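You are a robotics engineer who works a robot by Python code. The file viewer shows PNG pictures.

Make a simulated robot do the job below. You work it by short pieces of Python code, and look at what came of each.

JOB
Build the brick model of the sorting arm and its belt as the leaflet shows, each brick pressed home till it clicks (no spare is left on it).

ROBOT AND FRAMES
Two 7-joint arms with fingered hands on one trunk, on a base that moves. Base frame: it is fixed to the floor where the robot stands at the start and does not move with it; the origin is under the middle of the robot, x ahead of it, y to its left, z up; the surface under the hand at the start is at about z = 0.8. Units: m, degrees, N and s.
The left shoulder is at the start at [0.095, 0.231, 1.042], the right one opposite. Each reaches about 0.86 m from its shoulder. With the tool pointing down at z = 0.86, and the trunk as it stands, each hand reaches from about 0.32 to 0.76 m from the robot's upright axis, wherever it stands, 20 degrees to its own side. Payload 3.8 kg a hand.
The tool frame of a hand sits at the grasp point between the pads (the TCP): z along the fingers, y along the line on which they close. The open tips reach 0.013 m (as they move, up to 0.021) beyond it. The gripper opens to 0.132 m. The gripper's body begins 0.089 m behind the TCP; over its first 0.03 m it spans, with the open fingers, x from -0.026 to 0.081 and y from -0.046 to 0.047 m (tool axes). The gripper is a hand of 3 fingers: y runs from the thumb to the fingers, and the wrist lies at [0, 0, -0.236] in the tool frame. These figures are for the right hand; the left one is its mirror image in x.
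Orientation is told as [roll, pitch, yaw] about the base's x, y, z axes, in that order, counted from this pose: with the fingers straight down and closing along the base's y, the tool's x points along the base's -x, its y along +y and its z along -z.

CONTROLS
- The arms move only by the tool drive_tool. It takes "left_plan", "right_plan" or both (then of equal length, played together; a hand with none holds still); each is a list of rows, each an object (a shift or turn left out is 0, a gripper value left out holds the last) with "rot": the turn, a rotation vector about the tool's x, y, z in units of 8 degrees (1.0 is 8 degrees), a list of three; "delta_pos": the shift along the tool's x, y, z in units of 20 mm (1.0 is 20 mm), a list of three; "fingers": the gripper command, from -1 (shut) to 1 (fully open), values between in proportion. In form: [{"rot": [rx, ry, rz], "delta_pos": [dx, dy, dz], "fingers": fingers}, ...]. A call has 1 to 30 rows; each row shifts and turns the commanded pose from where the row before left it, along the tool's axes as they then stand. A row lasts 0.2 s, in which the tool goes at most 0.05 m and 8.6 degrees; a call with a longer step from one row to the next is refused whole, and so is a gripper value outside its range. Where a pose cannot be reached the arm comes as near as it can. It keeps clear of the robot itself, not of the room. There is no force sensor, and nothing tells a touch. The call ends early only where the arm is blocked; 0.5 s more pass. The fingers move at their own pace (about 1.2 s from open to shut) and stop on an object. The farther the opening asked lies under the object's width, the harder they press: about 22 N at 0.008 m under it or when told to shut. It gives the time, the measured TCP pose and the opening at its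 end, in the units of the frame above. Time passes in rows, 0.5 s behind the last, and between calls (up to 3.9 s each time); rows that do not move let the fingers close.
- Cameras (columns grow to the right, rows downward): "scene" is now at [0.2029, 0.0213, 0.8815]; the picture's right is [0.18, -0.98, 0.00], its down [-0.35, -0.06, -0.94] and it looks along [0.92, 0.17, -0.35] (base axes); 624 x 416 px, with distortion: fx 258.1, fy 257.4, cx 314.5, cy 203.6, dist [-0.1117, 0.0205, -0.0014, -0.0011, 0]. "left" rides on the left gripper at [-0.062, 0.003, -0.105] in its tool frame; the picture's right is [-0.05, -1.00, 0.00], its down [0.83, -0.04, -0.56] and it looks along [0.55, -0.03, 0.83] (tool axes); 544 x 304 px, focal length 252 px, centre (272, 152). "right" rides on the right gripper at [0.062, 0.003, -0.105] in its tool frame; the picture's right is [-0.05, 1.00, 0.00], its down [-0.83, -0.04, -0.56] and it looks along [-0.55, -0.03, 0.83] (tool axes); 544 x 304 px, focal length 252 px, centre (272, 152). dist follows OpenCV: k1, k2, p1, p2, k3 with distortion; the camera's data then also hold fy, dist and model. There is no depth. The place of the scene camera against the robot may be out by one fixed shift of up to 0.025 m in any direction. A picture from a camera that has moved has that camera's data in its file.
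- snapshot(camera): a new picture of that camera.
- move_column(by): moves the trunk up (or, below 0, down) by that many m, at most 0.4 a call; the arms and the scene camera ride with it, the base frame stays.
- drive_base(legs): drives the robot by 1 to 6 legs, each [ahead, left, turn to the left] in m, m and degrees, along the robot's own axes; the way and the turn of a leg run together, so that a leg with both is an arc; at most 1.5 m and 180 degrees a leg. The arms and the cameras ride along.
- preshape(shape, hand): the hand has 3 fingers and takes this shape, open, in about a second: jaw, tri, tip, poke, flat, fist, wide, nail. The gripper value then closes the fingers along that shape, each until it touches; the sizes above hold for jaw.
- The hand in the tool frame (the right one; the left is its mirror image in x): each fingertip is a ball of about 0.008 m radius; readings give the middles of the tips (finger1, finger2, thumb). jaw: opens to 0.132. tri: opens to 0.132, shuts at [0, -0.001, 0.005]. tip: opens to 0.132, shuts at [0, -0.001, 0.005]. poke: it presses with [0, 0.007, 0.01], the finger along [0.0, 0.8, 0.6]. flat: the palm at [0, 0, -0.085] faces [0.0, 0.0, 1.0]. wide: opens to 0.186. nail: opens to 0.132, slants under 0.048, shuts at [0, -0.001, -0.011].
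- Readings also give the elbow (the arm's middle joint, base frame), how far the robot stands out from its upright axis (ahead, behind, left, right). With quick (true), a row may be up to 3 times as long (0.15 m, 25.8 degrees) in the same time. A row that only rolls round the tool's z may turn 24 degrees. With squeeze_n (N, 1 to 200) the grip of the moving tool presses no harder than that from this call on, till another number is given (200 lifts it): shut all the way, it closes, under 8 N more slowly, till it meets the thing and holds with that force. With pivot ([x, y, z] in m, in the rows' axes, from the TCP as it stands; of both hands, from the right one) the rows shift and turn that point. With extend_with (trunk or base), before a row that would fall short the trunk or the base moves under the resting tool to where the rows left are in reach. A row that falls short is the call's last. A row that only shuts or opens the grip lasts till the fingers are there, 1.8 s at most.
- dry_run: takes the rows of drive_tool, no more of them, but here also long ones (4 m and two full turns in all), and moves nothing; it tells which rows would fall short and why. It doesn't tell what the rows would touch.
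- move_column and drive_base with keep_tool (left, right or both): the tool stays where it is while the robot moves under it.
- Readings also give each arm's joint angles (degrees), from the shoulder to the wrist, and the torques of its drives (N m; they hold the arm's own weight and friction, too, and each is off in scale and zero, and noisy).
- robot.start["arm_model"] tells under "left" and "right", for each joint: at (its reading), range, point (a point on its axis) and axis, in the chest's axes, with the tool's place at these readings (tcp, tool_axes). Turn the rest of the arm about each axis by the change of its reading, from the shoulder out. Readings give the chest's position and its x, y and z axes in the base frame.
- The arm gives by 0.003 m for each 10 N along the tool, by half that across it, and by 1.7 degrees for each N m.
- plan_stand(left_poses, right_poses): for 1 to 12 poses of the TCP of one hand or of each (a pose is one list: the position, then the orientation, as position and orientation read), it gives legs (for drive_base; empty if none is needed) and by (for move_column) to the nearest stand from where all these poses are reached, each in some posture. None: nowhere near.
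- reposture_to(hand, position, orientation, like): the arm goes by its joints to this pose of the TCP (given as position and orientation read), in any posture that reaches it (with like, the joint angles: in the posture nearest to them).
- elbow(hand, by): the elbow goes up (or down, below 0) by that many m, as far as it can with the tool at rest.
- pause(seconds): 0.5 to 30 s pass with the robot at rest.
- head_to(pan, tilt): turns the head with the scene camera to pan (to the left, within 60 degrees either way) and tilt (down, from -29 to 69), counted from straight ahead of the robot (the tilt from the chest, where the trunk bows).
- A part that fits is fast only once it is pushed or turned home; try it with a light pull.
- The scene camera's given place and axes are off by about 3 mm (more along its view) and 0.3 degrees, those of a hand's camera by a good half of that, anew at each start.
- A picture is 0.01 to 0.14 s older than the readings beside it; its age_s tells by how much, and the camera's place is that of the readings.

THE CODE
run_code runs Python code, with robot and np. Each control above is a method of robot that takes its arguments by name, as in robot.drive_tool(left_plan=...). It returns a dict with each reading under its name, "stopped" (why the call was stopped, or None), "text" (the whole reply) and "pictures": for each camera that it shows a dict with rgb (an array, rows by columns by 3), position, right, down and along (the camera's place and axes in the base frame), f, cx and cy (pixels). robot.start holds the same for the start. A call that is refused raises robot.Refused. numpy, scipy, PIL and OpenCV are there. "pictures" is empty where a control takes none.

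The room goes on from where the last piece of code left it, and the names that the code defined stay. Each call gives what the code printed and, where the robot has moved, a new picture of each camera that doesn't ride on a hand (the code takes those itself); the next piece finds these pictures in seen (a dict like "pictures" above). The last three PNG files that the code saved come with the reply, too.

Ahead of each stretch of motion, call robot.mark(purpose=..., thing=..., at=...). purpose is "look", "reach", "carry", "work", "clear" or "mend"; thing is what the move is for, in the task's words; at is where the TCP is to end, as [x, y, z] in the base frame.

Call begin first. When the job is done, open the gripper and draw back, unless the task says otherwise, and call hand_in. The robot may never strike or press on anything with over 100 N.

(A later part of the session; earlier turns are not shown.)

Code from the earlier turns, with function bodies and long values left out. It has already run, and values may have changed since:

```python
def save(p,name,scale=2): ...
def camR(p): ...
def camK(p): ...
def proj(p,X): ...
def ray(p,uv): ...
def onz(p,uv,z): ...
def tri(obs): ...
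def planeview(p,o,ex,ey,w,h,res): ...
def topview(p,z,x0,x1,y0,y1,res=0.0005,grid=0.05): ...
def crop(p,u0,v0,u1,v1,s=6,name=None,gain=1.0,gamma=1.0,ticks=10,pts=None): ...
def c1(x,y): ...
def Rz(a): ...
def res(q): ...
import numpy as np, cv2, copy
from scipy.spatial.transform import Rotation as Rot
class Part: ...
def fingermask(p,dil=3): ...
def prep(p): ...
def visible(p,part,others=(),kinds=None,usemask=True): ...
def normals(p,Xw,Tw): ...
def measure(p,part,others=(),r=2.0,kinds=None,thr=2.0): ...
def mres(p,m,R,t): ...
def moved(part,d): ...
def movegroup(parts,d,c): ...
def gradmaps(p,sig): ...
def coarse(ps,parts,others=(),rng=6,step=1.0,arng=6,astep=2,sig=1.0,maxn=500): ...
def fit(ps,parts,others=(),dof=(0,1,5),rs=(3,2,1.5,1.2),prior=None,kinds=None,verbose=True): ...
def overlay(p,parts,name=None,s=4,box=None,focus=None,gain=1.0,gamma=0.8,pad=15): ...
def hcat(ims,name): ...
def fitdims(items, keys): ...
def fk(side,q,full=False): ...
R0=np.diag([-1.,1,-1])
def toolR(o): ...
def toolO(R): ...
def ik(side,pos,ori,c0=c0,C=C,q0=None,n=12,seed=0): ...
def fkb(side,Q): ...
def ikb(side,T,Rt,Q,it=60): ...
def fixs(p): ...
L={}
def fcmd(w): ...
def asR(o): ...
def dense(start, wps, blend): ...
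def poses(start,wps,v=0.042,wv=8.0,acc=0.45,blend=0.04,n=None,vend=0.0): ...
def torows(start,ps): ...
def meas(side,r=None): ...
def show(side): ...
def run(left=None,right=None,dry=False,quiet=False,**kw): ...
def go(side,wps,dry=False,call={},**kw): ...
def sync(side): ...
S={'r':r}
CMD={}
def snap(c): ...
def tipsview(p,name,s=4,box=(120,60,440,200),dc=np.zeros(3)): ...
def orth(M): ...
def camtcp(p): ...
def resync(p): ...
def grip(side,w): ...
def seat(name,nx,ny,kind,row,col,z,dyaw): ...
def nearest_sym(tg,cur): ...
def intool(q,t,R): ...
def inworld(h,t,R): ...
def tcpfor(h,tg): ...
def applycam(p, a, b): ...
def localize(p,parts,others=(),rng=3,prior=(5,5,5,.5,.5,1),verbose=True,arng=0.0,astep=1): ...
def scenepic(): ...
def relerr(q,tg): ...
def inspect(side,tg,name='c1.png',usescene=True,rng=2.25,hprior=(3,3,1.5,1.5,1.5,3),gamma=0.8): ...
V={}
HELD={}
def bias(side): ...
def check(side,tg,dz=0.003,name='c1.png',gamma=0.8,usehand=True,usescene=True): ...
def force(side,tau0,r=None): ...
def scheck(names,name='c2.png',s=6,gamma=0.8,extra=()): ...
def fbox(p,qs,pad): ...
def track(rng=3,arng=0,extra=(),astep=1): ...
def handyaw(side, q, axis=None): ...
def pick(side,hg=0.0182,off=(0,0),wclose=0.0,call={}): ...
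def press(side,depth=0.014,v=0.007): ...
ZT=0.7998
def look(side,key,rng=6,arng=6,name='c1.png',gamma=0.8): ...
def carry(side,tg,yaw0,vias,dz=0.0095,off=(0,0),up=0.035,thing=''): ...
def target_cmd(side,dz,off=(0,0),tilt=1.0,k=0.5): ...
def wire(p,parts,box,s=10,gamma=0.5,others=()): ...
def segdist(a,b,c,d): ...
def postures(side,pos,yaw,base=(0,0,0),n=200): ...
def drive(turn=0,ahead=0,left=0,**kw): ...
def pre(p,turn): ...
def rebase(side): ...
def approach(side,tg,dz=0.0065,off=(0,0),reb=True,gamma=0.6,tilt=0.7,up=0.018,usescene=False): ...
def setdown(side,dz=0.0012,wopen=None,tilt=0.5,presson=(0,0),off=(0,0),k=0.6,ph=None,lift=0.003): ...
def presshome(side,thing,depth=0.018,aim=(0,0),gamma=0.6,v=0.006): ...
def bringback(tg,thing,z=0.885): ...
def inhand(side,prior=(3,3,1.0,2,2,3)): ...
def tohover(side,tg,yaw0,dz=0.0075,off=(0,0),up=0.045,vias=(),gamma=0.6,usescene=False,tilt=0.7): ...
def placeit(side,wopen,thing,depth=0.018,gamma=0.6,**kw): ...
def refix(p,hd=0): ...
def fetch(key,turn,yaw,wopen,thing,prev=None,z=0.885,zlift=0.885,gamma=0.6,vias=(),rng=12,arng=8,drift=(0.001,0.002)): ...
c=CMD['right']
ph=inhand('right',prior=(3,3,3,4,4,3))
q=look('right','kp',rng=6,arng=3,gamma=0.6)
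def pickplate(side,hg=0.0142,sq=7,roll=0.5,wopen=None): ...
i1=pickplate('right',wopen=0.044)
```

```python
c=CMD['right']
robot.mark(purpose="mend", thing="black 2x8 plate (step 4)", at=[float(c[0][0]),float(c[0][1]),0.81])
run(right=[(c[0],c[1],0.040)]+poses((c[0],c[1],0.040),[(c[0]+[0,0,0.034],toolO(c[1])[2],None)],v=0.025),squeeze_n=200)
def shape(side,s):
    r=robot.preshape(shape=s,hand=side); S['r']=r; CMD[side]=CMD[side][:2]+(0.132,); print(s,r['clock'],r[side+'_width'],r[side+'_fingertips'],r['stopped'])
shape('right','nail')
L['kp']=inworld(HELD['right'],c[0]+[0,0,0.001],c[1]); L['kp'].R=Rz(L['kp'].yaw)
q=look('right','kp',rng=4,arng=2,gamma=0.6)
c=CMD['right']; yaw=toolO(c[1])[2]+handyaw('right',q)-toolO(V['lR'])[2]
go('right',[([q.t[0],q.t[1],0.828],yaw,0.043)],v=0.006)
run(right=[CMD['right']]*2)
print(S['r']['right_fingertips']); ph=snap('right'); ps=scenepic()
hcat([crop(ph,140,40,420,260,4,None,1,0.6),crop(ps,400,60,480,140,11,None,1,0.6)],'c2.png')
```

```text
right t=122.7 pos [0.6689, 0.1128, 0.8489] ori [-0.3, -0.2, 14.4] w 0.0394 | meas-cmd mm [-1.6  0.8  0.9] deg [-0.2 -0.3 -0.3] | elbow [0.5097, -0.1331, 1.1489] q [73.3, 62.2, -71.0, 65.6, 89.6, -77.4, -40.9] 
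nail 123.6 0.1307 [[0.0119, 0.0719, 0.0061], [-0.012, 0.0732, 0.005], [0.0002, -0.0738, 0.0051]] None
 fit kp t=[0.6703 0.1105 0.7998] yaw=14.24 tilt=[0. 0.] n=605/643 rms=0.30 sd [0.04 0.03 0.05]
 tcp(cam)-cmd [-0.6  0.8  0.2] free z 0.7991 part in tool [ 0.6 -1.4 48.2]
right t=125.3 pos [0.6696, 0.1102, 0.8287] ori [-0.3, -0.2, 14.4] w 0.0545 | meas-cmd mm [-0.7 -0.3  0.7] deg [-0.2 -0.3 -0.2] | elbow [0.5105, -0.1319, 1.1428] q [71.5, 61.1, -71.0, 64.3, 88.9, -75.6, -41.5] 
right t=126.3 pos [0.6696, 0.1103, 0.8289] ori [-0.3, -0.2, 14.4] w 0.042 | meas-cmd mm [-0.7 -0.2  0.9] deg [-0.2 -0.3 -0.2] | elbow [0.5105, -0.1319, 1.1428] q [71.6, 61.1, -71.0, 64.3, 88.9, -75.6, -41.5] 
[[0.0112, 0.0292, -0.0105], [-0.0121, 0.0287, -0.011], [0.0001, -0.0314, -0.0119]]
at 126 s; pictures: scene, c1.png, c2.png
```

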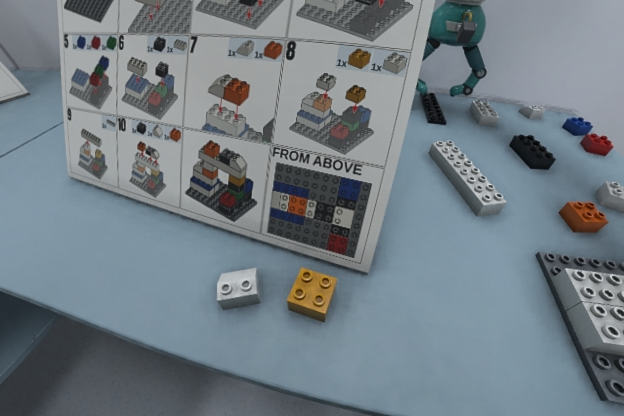

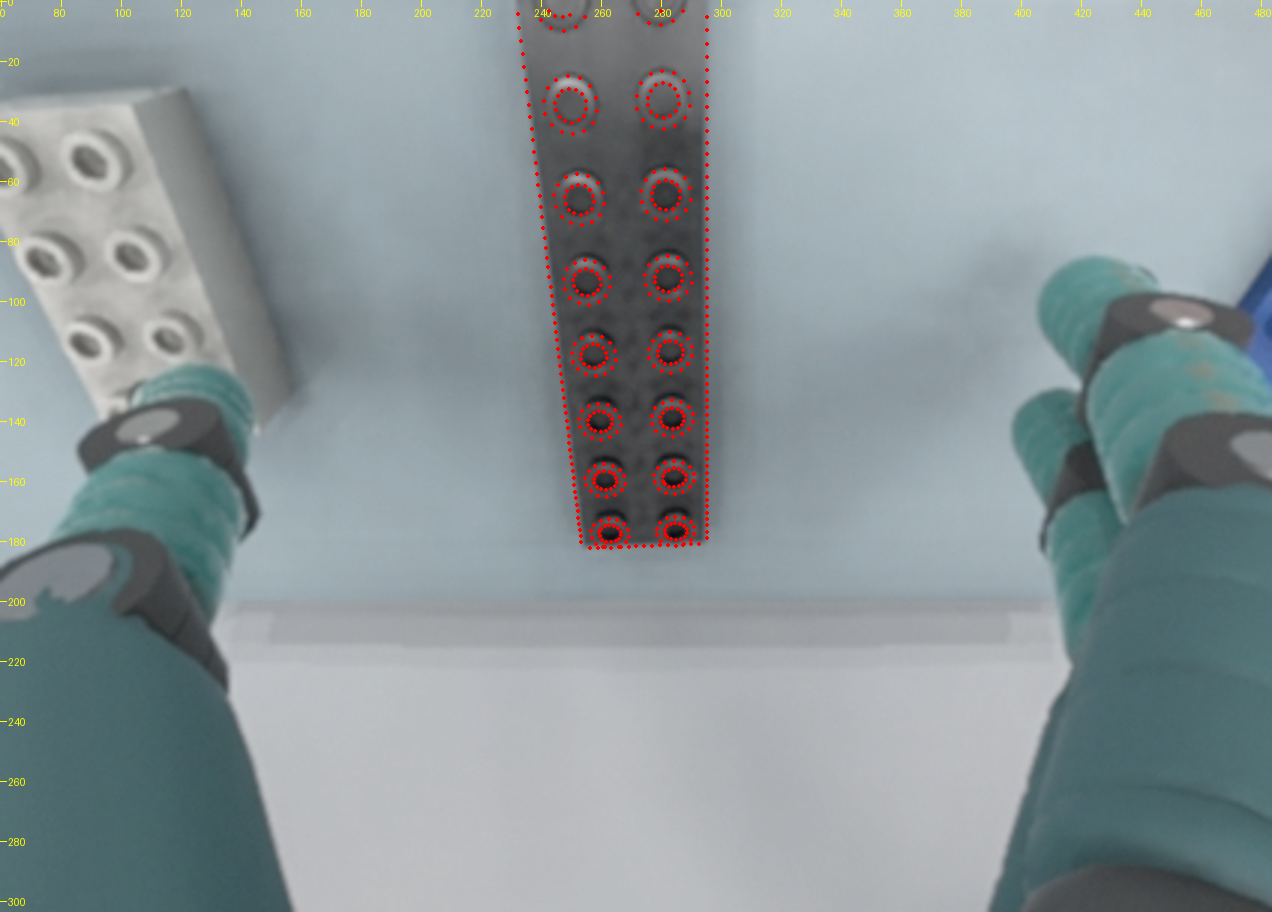

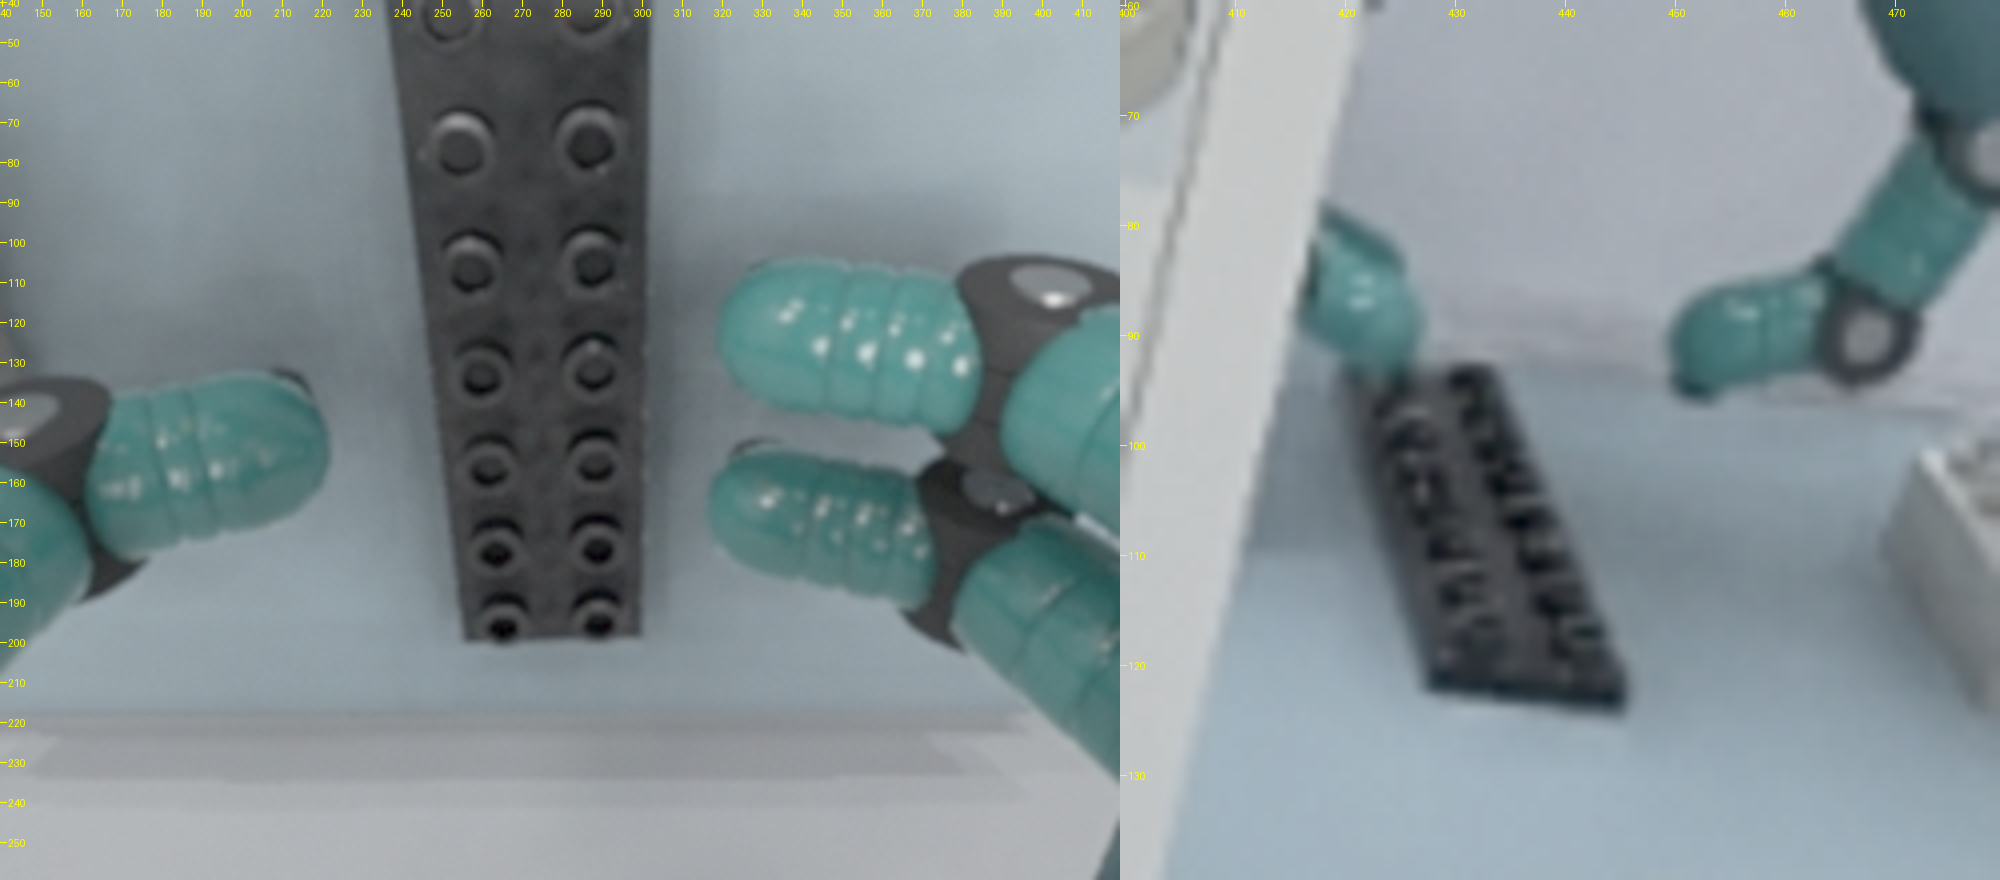

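```python
q=look('right','kp',rng=2,arng=0,gamma=0.6); c=CMD['right']; t0=np.array(S['r']['right_joint torques'])
R2=toolR([0.2,0,toolO(c[1])[2]]); goal=np.array([q.t[0],q.t[1],0.7972])+R2@np.array([0,0.0012,0])
ps_=poses(c,[(goal+[0,0,0.003],R2,None)],v=0.015)+[(goal+[0,0,0.001],R2,c[2]),(goal,R2,c[2])]
run(right=ps_); print(force('right',t0),S['r']['right_fingertips'])
ph=snap('right'); t,R=camtcp(ph); g=fit([ph],[q],dof=(0,1,2,5),rs=(3,2,1.5,1.2))[0]; print('tcp above plate bottom',np.round(R.T@(g.t-t)*1e3,1))
ps=scenepic(); hcat([crop(ph,140,40,420,260,4,None,1,0.6),crop(ps,400,70,480,140,11,None,1,0.6)],'c2.png')
```

```text
fit kp t=[0.6696 0.1108 0.7998] yaw=14.22 tilt=[0. 0.] n=620/657 rms=0.36 sd [0.04 0.03 0.05]
 tcp(cam)-cmd [-0.9  0.1  1. ] free z 0.7988 part in tool [ 0.6  0.6 28.2]
right t=127.8 pos [0.6694, 0.1118, 0.7979] ori [-0.3, -0.2, 14.4] w 0.0421 | meas-cmd mm [ 0.1 -0.2  0.7] deg [-0.4 -0.3 -0.2] | elbow [0.5091, -0.1237, 1.1209] q [69.3, 58.2, -71.2, 60.9, 87.8, -73.0, -42.7] 
[ 0.   0.9 -0.7] [[0.0112, 0.0292, -0.0105], [-0.0121, 0.0287, -0.011], [0.0004, -0.0296, -0.0111]]
 fit kp t=[0.6693 0.1116 0.7997] yaw=14.32 tilt=[0. 0.] n=601/667 rms=0.32 sd [0.06 0.03 0.08 0.04]
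tcp above plate bottom [-0.9 -1.2 -2. ]
at 128 s; pictures: scene, c1.png, c2.png
```

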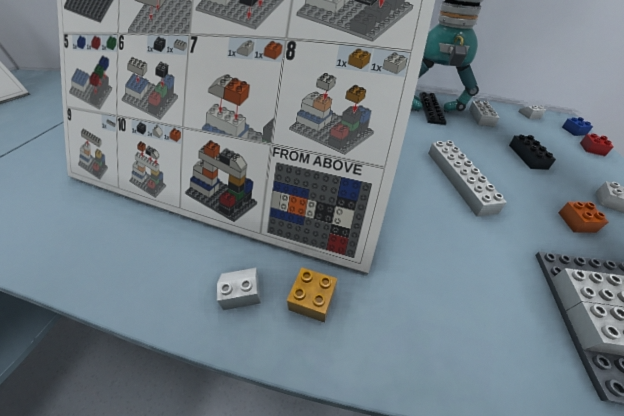

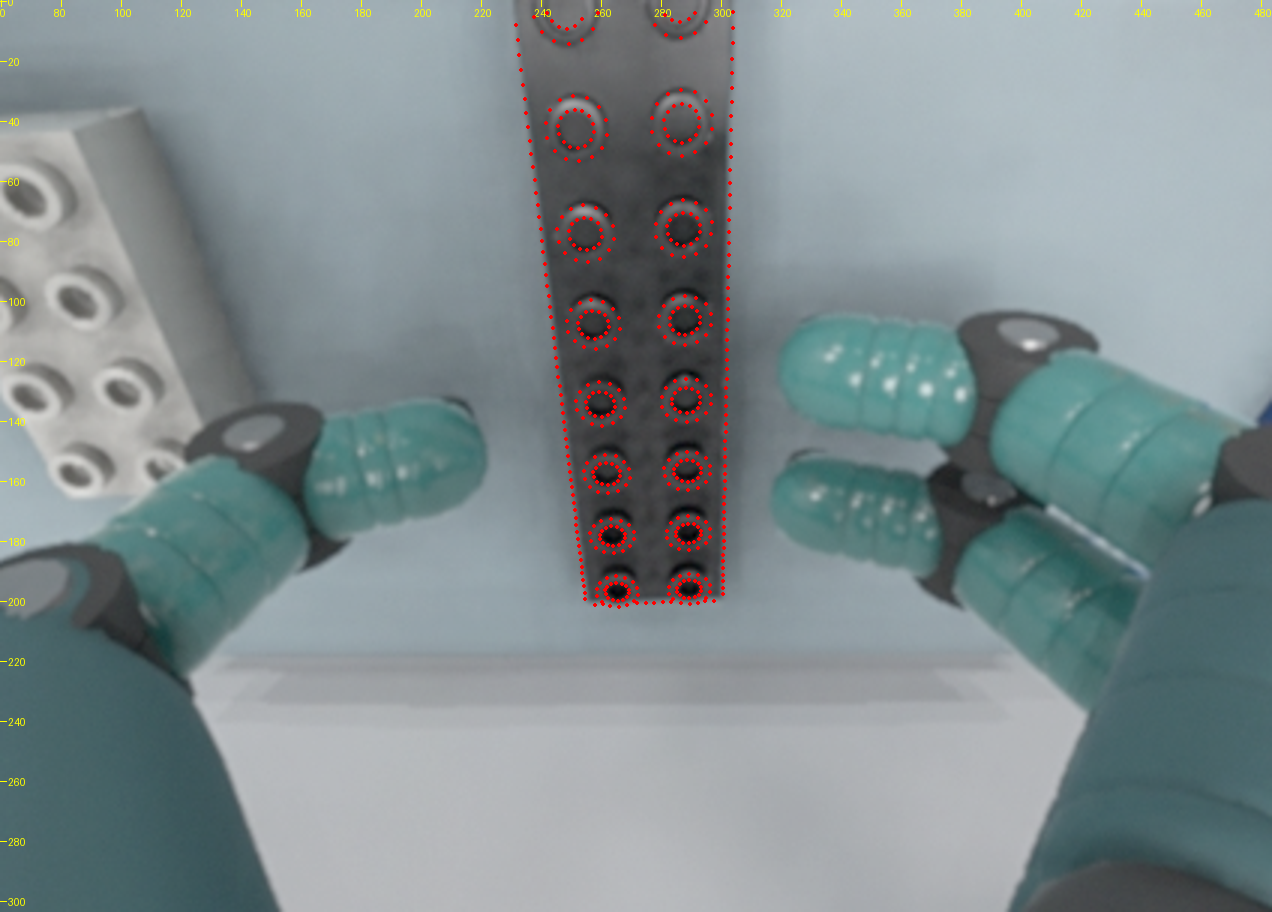

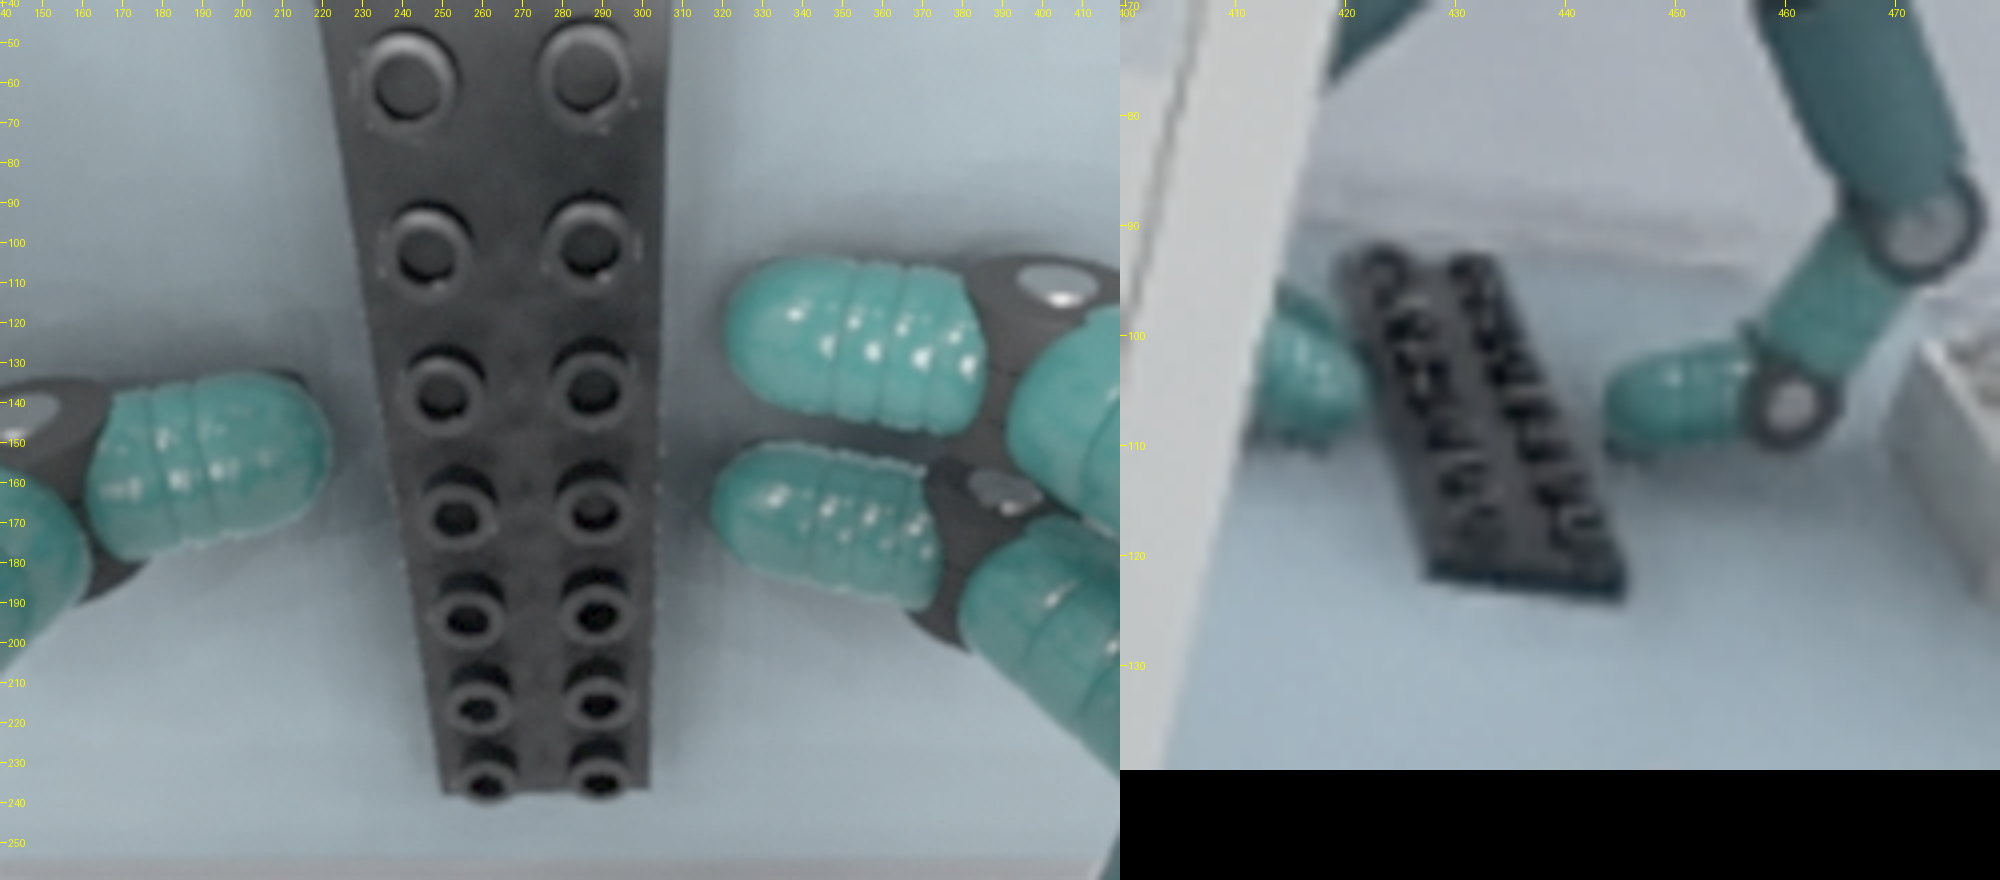

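```python
c=CMD['right']; p_=c[0]+[0,0,-0.001]
run(right=[(p_,c[1],c[2]),(p_,c[1],0.0)],squeeze_n=5); print(force('right',t0),S['r']['right_fingertips'])
ph=snap('right'); t,R=camtcp(ph); g=coarse([ph],[g],rng=3,step=0.75,arng=2,astep=1); g=fit([ph],g,dof=range(6),prior=(5,5,3,3,3,5))[0]; HELD['right']=intool(g,t,R); print('held',np.round(HELD['right'].t*1e3,1))
ps=scenepic(); hcat([overlay(ph,[g],None,4,box=[140,40,420,260],gamma=0.6),crop(ps,400,70,480,140,11,None,1,0.6)],'c2.png')
```

```text
right t=128.9 pos [0.6693, 0.1119, 0.7974] ori [-0.3, -0.2, 14.4] w 0.028 | meas-cmd mm [ 0.  -0.1  1.2] deg [-0.4 -0.3 -0.2] | elbow [0.5091, -0.1237, 1.1209] q [69.3, 58.2, -71.2, 60.8, 87.8, -72.9, -42.7] 
[0.4 0.3 1.1] [[0.0119, 0.0197, -0.0107], [-0.0116, 0.0193, -0.011], [-0.0002, -0.025, -0.0121]]
 fit kp t=[0.6694 0.1104 0.7998] yaw=14.24 tilt=[-0.03  0.16] n=582/635 rms=0.30 sd [0.07 0.04 0.1  0.25 0.12 0.04]
held [-0.7 -2.7 -2.6]
at 129 s; pictures: scene, c2.png
```

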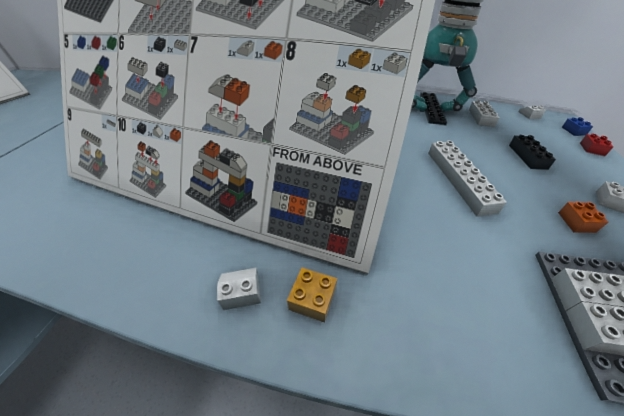

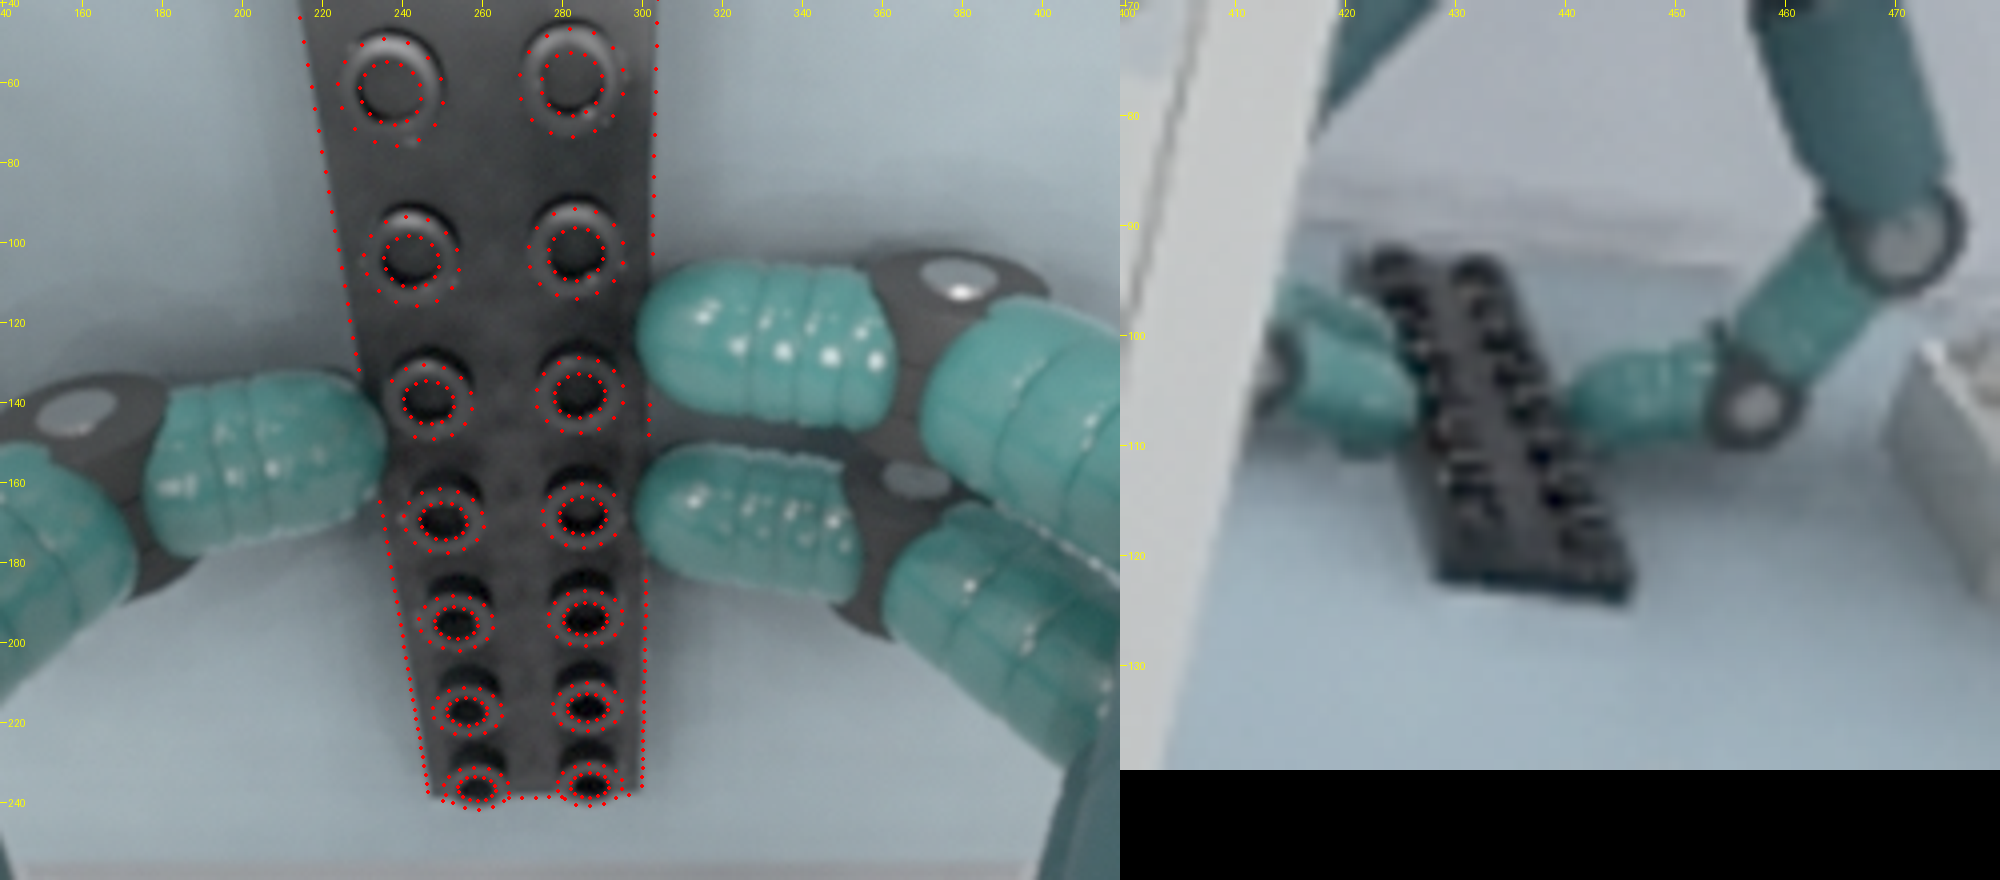

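```python
robot.mark(purpose="carry", thing="black 2x8 plate (step 4)", at=[0.334,-0.172,0.823])
c=CMD['right']; run(right=[(c[0]+[0,0,d],c[1],c[2]) for d in (0.004,0.011,0.018)])
ph=inhand('right',prior=(3,3,3,4,4,3)); print(S['r']['right_fingertips'])
ps=scenepic(); hcat([overlay(ph,[inworld(HELD['right'],*camtcp(ph))],None,4,box=[140,40,420,260],gamma=0.6),crop(ps,400,60,480,140,11,None,1,0.6)],'c2.png')
```

```text
right t=129.9 pos [0.6694, 0.1117, 0.8138] ori [-0.2, -0.2, 14.4] w 0.0246 | meas-cmd mm [ 0.1 -0.3 -0.4] deg [-0.3 -0.3 -0.2] | elbow [0.5093, -0.1261, 1.1302] q [70.2, 59.6, -70.5, 62.6, 88.0, -74.6, -42.1] 
 in hand [-1.71 -1.8  -0.28] tilt [ 0.28 -5.13]
[[0.0127, 0.0196, -0.0115], [-0.0117, 0.0189, -0.0111], [0.0007, -0.022, -0.0119]]
at 130 s; pictures: scene, c2.png
```

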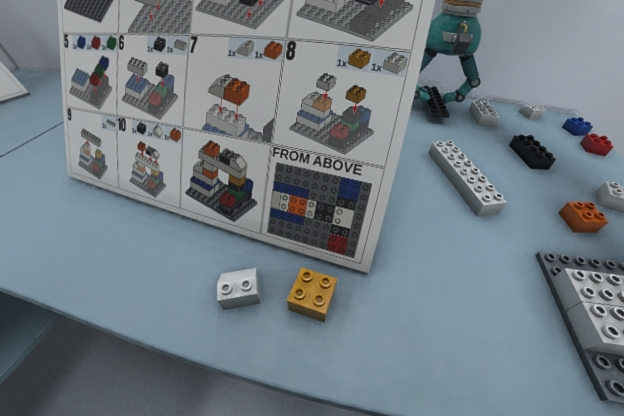

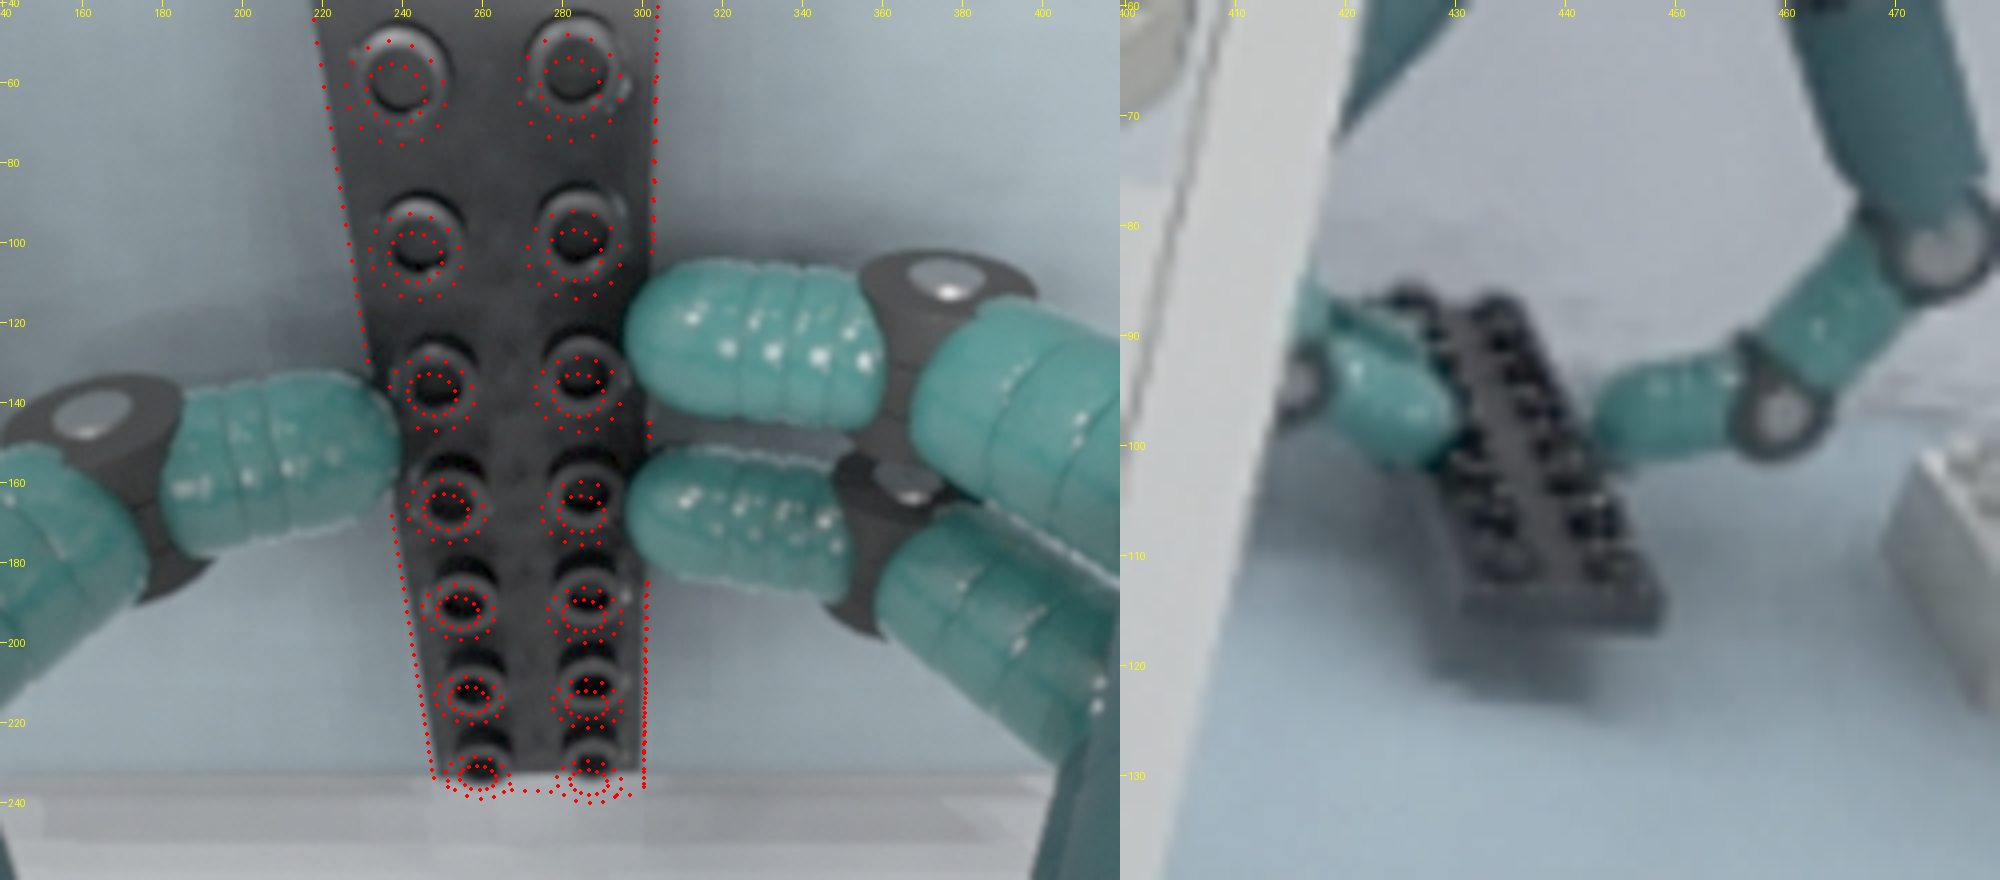

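```python
def refit_held(side,ph,zs=(-2,-1,0,1,2,3,4),xs=(-2,-1,0,1,2),h0=None,prior=(4,4,4,4,4,4)):
    t,R=camtcp(ph); h0=h0 or HELD[side]; best=None
    for z in zs:
        for x in xs:
            h=h0.copy(); h.t=h0.t+np.array([x,0,z])*1e-3; q=inworld(h,t,R); m=measure(ph,q,(),1.5)
            sc=np.sum(m['w']*np.exp(-0.5*(mres(ph,m,q.R,q.t)/m['w']/0.5)**2))
            if best is None or sc>best[0]: best=(sc,q,z,x)
    q=fit([ph],[best[1]],dof=range(6),prior=prior,rs=(2,1.5,1.2,1.2))[0]; h=intool(q,t,R); HELD[side]=h
    print(' in hand',np.round(h.t*1e3,2),'tilt',np.round(np.degrees(h.R[:2,2]),2),best[2:]); return q
h0=HELD['right'].copy(); h0.R=R0@Rz(0); h0.t=np.array([-0.0007,-0.0015,-0.001])
ph=snap('right'); q=refit_held('right',ph,h0=h0)
overlay(ph,[q],'c1.png',4,box=[140,0,420,260],gamma=0.6)
```

```text
fit kp t=[0.6689 0.1103 0.8156] yaw=14.14 tilt=[0.66 0.77] n=496/612 rms=0.34 sd [0.1  0.05 0.15 0.29 0.15 0.05]
 in hand [ 0.71 -1.88 -0.79] tilt [-1.02  0.46] (0, 2)
at 130 s; pictures: c1.png
```

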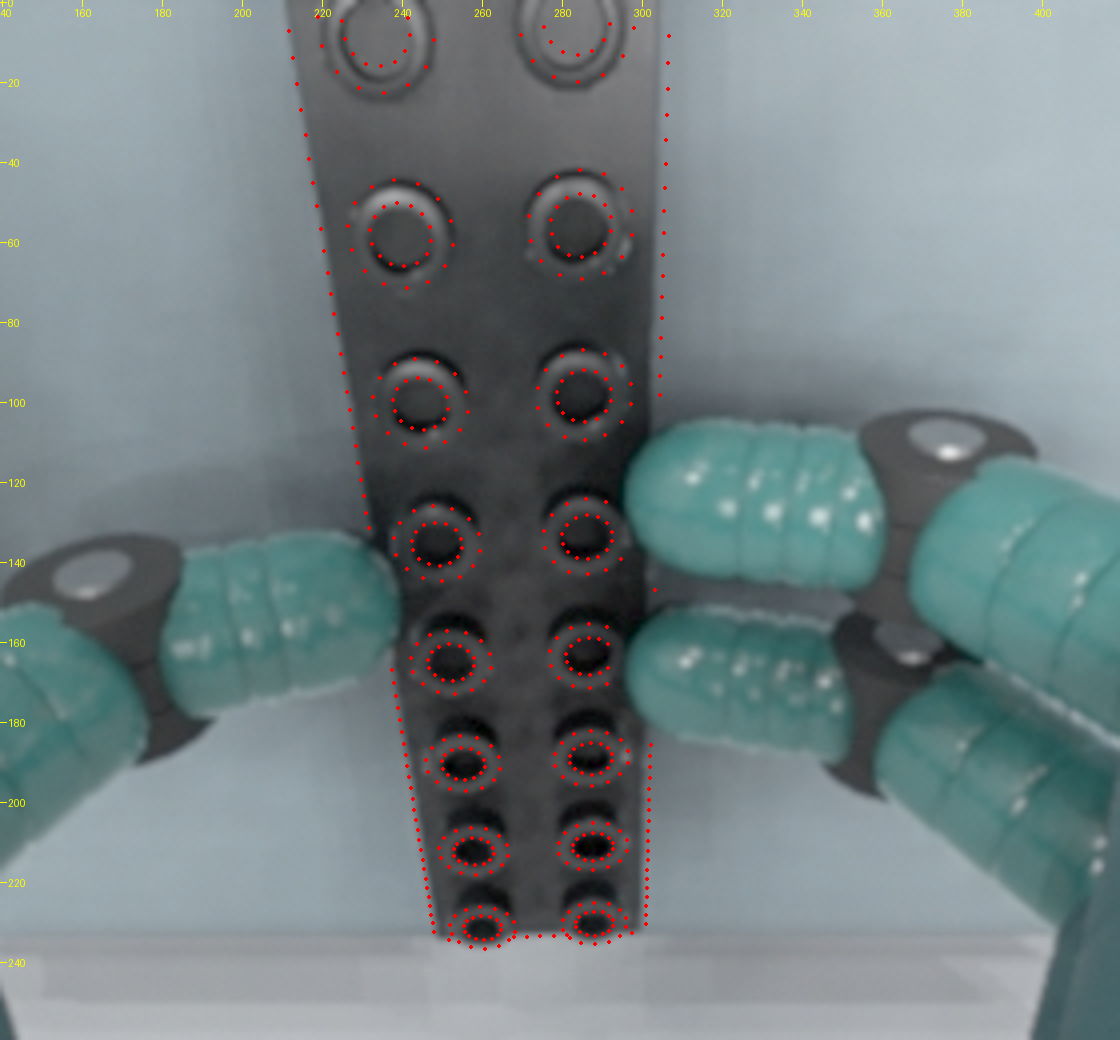

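```python
c=CMD['right']
go('right',[(c[0]+[-0.005,0,0.045],None,None),([0.475,-0.095,0.862],14.0,None)],v=0.035,acc=0.3,blend=0.03)
print(S['r']['right_fingertips'])
r=drive(-S['r']['robot x, y, heading'][2],keep_tool='right'); rebase('right'); print(r['right_fingertips'])
track(rng=4)
ph=snap('right'); q=refit_held('right',ph,zs=(-1,0,1,2),xs=(-1,0,1)); overlay(ph,[q],'c1.png',4,box=[140,0,420,260],gamma=0.6)
```

```text
right t=132.7 pos [0.476, -0.096, 0.8622] ori [-0.2, 0.0, 13.9] w 0.0243 | meas-cmd mm [ 1.  -1.   0.2] deg [-0.2 -0.  -0.1] | elbow [0.4392, -0.3434, 1.2613] q [51.1, 106.9, -70.4, 132.6, 83.3, -58.0, -15.8] 
[[0.0127, 0.0196, -0.0115], [-0.0117, 0.0189, -0.0111], [0.0007, -0.022, -0.0119]]
 base [ 1.20e-03 -2.20e-03  4.53e+01] -> [-2.e-04 -1.e-04 -6.e-01] t 139.6  chest [-0.0107, 0.0, 1.1776]
right t=139.6 pos [0.4764, -0.0957, 0.8622] ori [-0.1, 0.1, 13.8] w 0.0241 | meas-cmd mm [ 1.4 -0.7  0.2] deg [-0.1  0.1 -0.2] | elbow [0.3273, -0.3507, 1.1343] q [81.0, 41.3, -73.0, 91.1, 80.8, -84.1, -38.0] 
 rebase [ 1.4 -0.1 -0.6]
[[0.0127, 0.0196, -0.0115], [-0.0117, 0.0189, -0.0111], [0.0007, -0.022, -0.0119]]
 plate now base t=[ 0.3226 -0.1251  0.7998] yaw=14.01 tilt=[0. 0.] moved [0.  0.2 0. ] 0.0
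 fit kp t=[ 0.4768 -0.0967  0.861 ] yaw=13.64 tilt=[0.77 0.32] n=537/615 rms=0.35 sd [0.11 0.04 0.16 0.28 0.16 0.04]
 in hand [ 0.13 -1.98 -0.14] tilt [-0.7   0.03] (0, 0)
at 140 s; pictures: scene, c1.png
```

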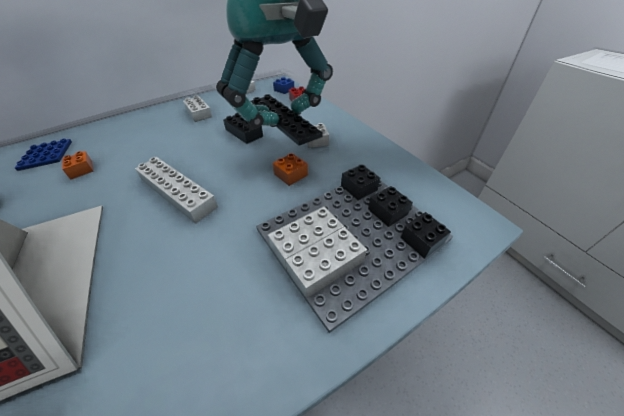

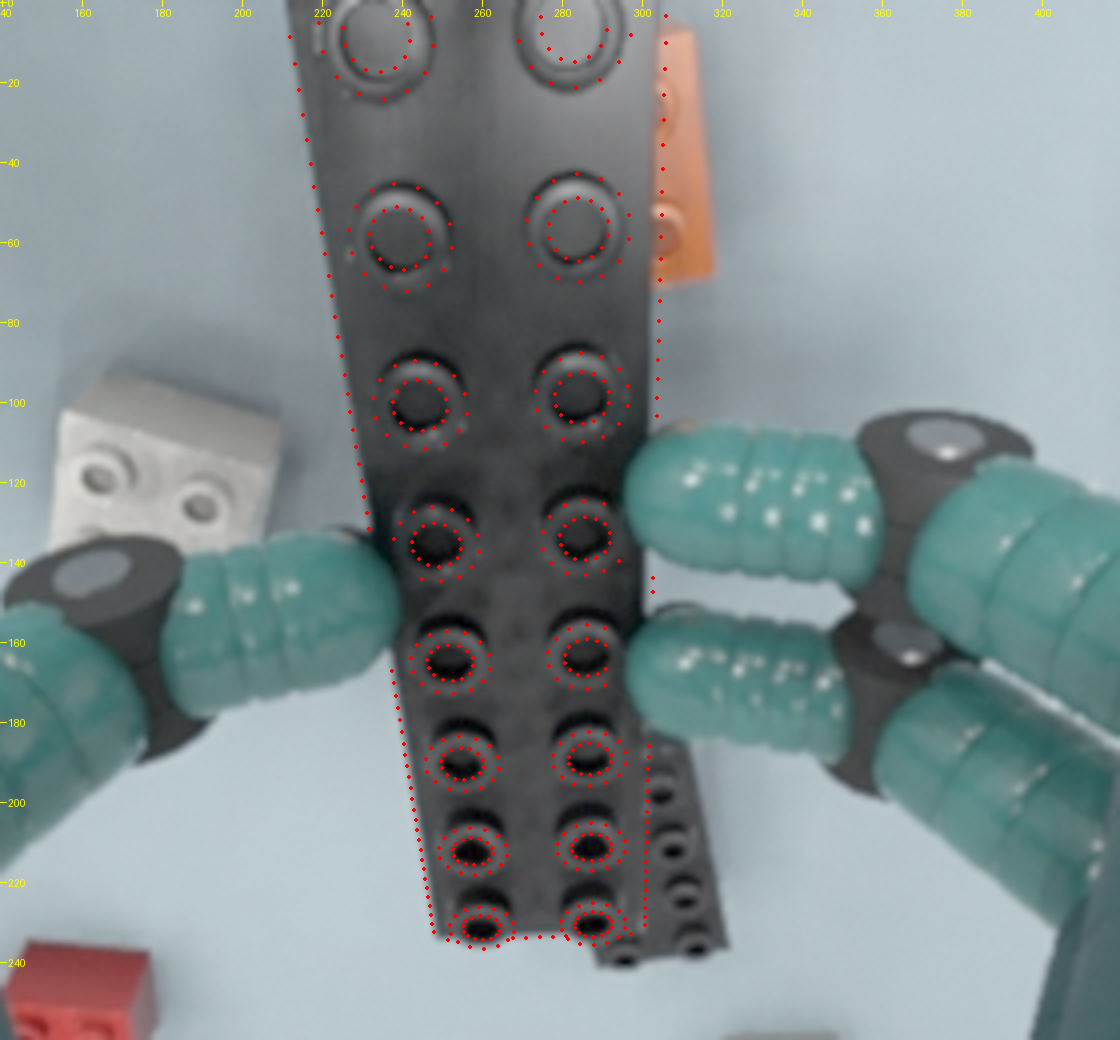

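```python
def score(ps,q,others=(),kinds=None):
    s=0
    for p in ps:
        m=measure(p,q,others,1.5,kinds); s+=np.sum(m['w']*np.exp(-0.5*(mres(p,m,q.R,q.t)/m['w']/0.4)**2))
    return s
t,R=camtcp(ph); res_=[]
for dz in [-1,0,1,2,3,4]:
    for pit in [-1,0.5]:
        h=HELD['right'].copy(); h.R=Rot.from_euler('y',pit,degrees=True).as_matrix()@h.R; h.t=h.t+np.array([-0.6,0,1])*dz*1e-3
        q=fit([ph],[inworld(h,t,R)],dof=range(6),prior=(9,9,9,9,9,9),rs=(2,1.5,1.2,1.2,1.2),verbose=False)[0]; h=intool(q,t,R)
        res_.append((score([ph],q),h)); print(dz,pit,round(res_[-1][0],1),np.round(h.t*1e3,2),np.round(np.degrees(h.R[:2,2]),2))
```

```text
-1 -1 237.4 [-0.51 -2.15  0.76] [-0.16 -0.22]
-1 0.5 252.7 [-0.83 -2.2   1.08] [-0.12 -0.13]
0 -1 252.9 [-0.83 -2.21  1.09] [-0.12 -0.11]
0 0.5 254.2 [-0.93 -2.23  1.21] [-0.06 -0.01]
1 -1 254.1 [-0.93 -2.23  1.21] [-0.07  0.02]
1 0.5 254.1 [-0.94 -2.23  1.22] [-0.05  0.  ]
2 -1 254.2 [-0.94 -2.24  1.22] [-0.06  0.04]
2 0.5 254.1 [-0.94 -2.23  1.22] [-0.06 -0.  ]
3 -1 254.3 [-0.94 -2.24  1.23] [-0.05  0.02]
3 0.5 254.4 [-0.98 -2.25  1.28] [-0.03  0.07]
4 -1 254.0 [-0.95 -2.24  1.23] [-0.05  0.05]
4 0.5 173.0 [-1.29 -2.53  2.31] [-1.47  1.45]
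at 140 s; pictures: none, as the robot has not moved
```

```python
HELD['right']=max(res_,key=lambda a:a[0])[1]
tg=seat('kp',8,2,'p',3.5,7.5,0.0192,0)
q=tohover('right',tg,14.0,dz=0.0078,up=0.036,gamma=0.5,usescene=True,tilt=1.0)
```

```text
in hand [-0.86 -2.2   1.12] tilt [-0.11 -0.09]
right t=141.8 pos [0.3311, -0.1688, 0.8336] ori [-0.1, 0.1, 13.8] w 0.0242 | meas-cmd mm [-2.   0.9 -0.7] deg [-0.1  0.2 -0.2] | elbow [0.2615, -0.4527, 1.1255] q [68.9, 60.0, -74.5, 126.7, 71.8, -81.6, -21.9] 
 loc right shift mm [ 0.47 -2.06  0.75] deg [ 0.08  0.13 -0.02]
 hand only: err v,w,z mm [-1.4   1.88  7.37] deg [ 0.31 -0.17 -0.37]
 loc scene shift mm [ 0.08 -0.09 -0.17] deg [-0.04 -0.01 -0.02]
 fit kp t=[ 0.3323 -0.1702  0.8326] yaw=13.64 tilt=[-0.   -0.51] n=920/1011 rms=0.32 sd [0.05 0.04 0.06 0.22 0.08 0.04]
 both     : err v,w,z mm [-1.56  1.91  7.57] deg [ 0.49 -0.12 -0.36]
 in hand [-0.57 -2.49  0.83] change [ 0.28 -0.29 -0.28] [-0.61 -0.25  0.15]
 tcp(vis)-cmd [-1.96  1.83 -0.92] [-0.14  0.09 -0.22]
at 142 s; pictures: scene, c1.png
```

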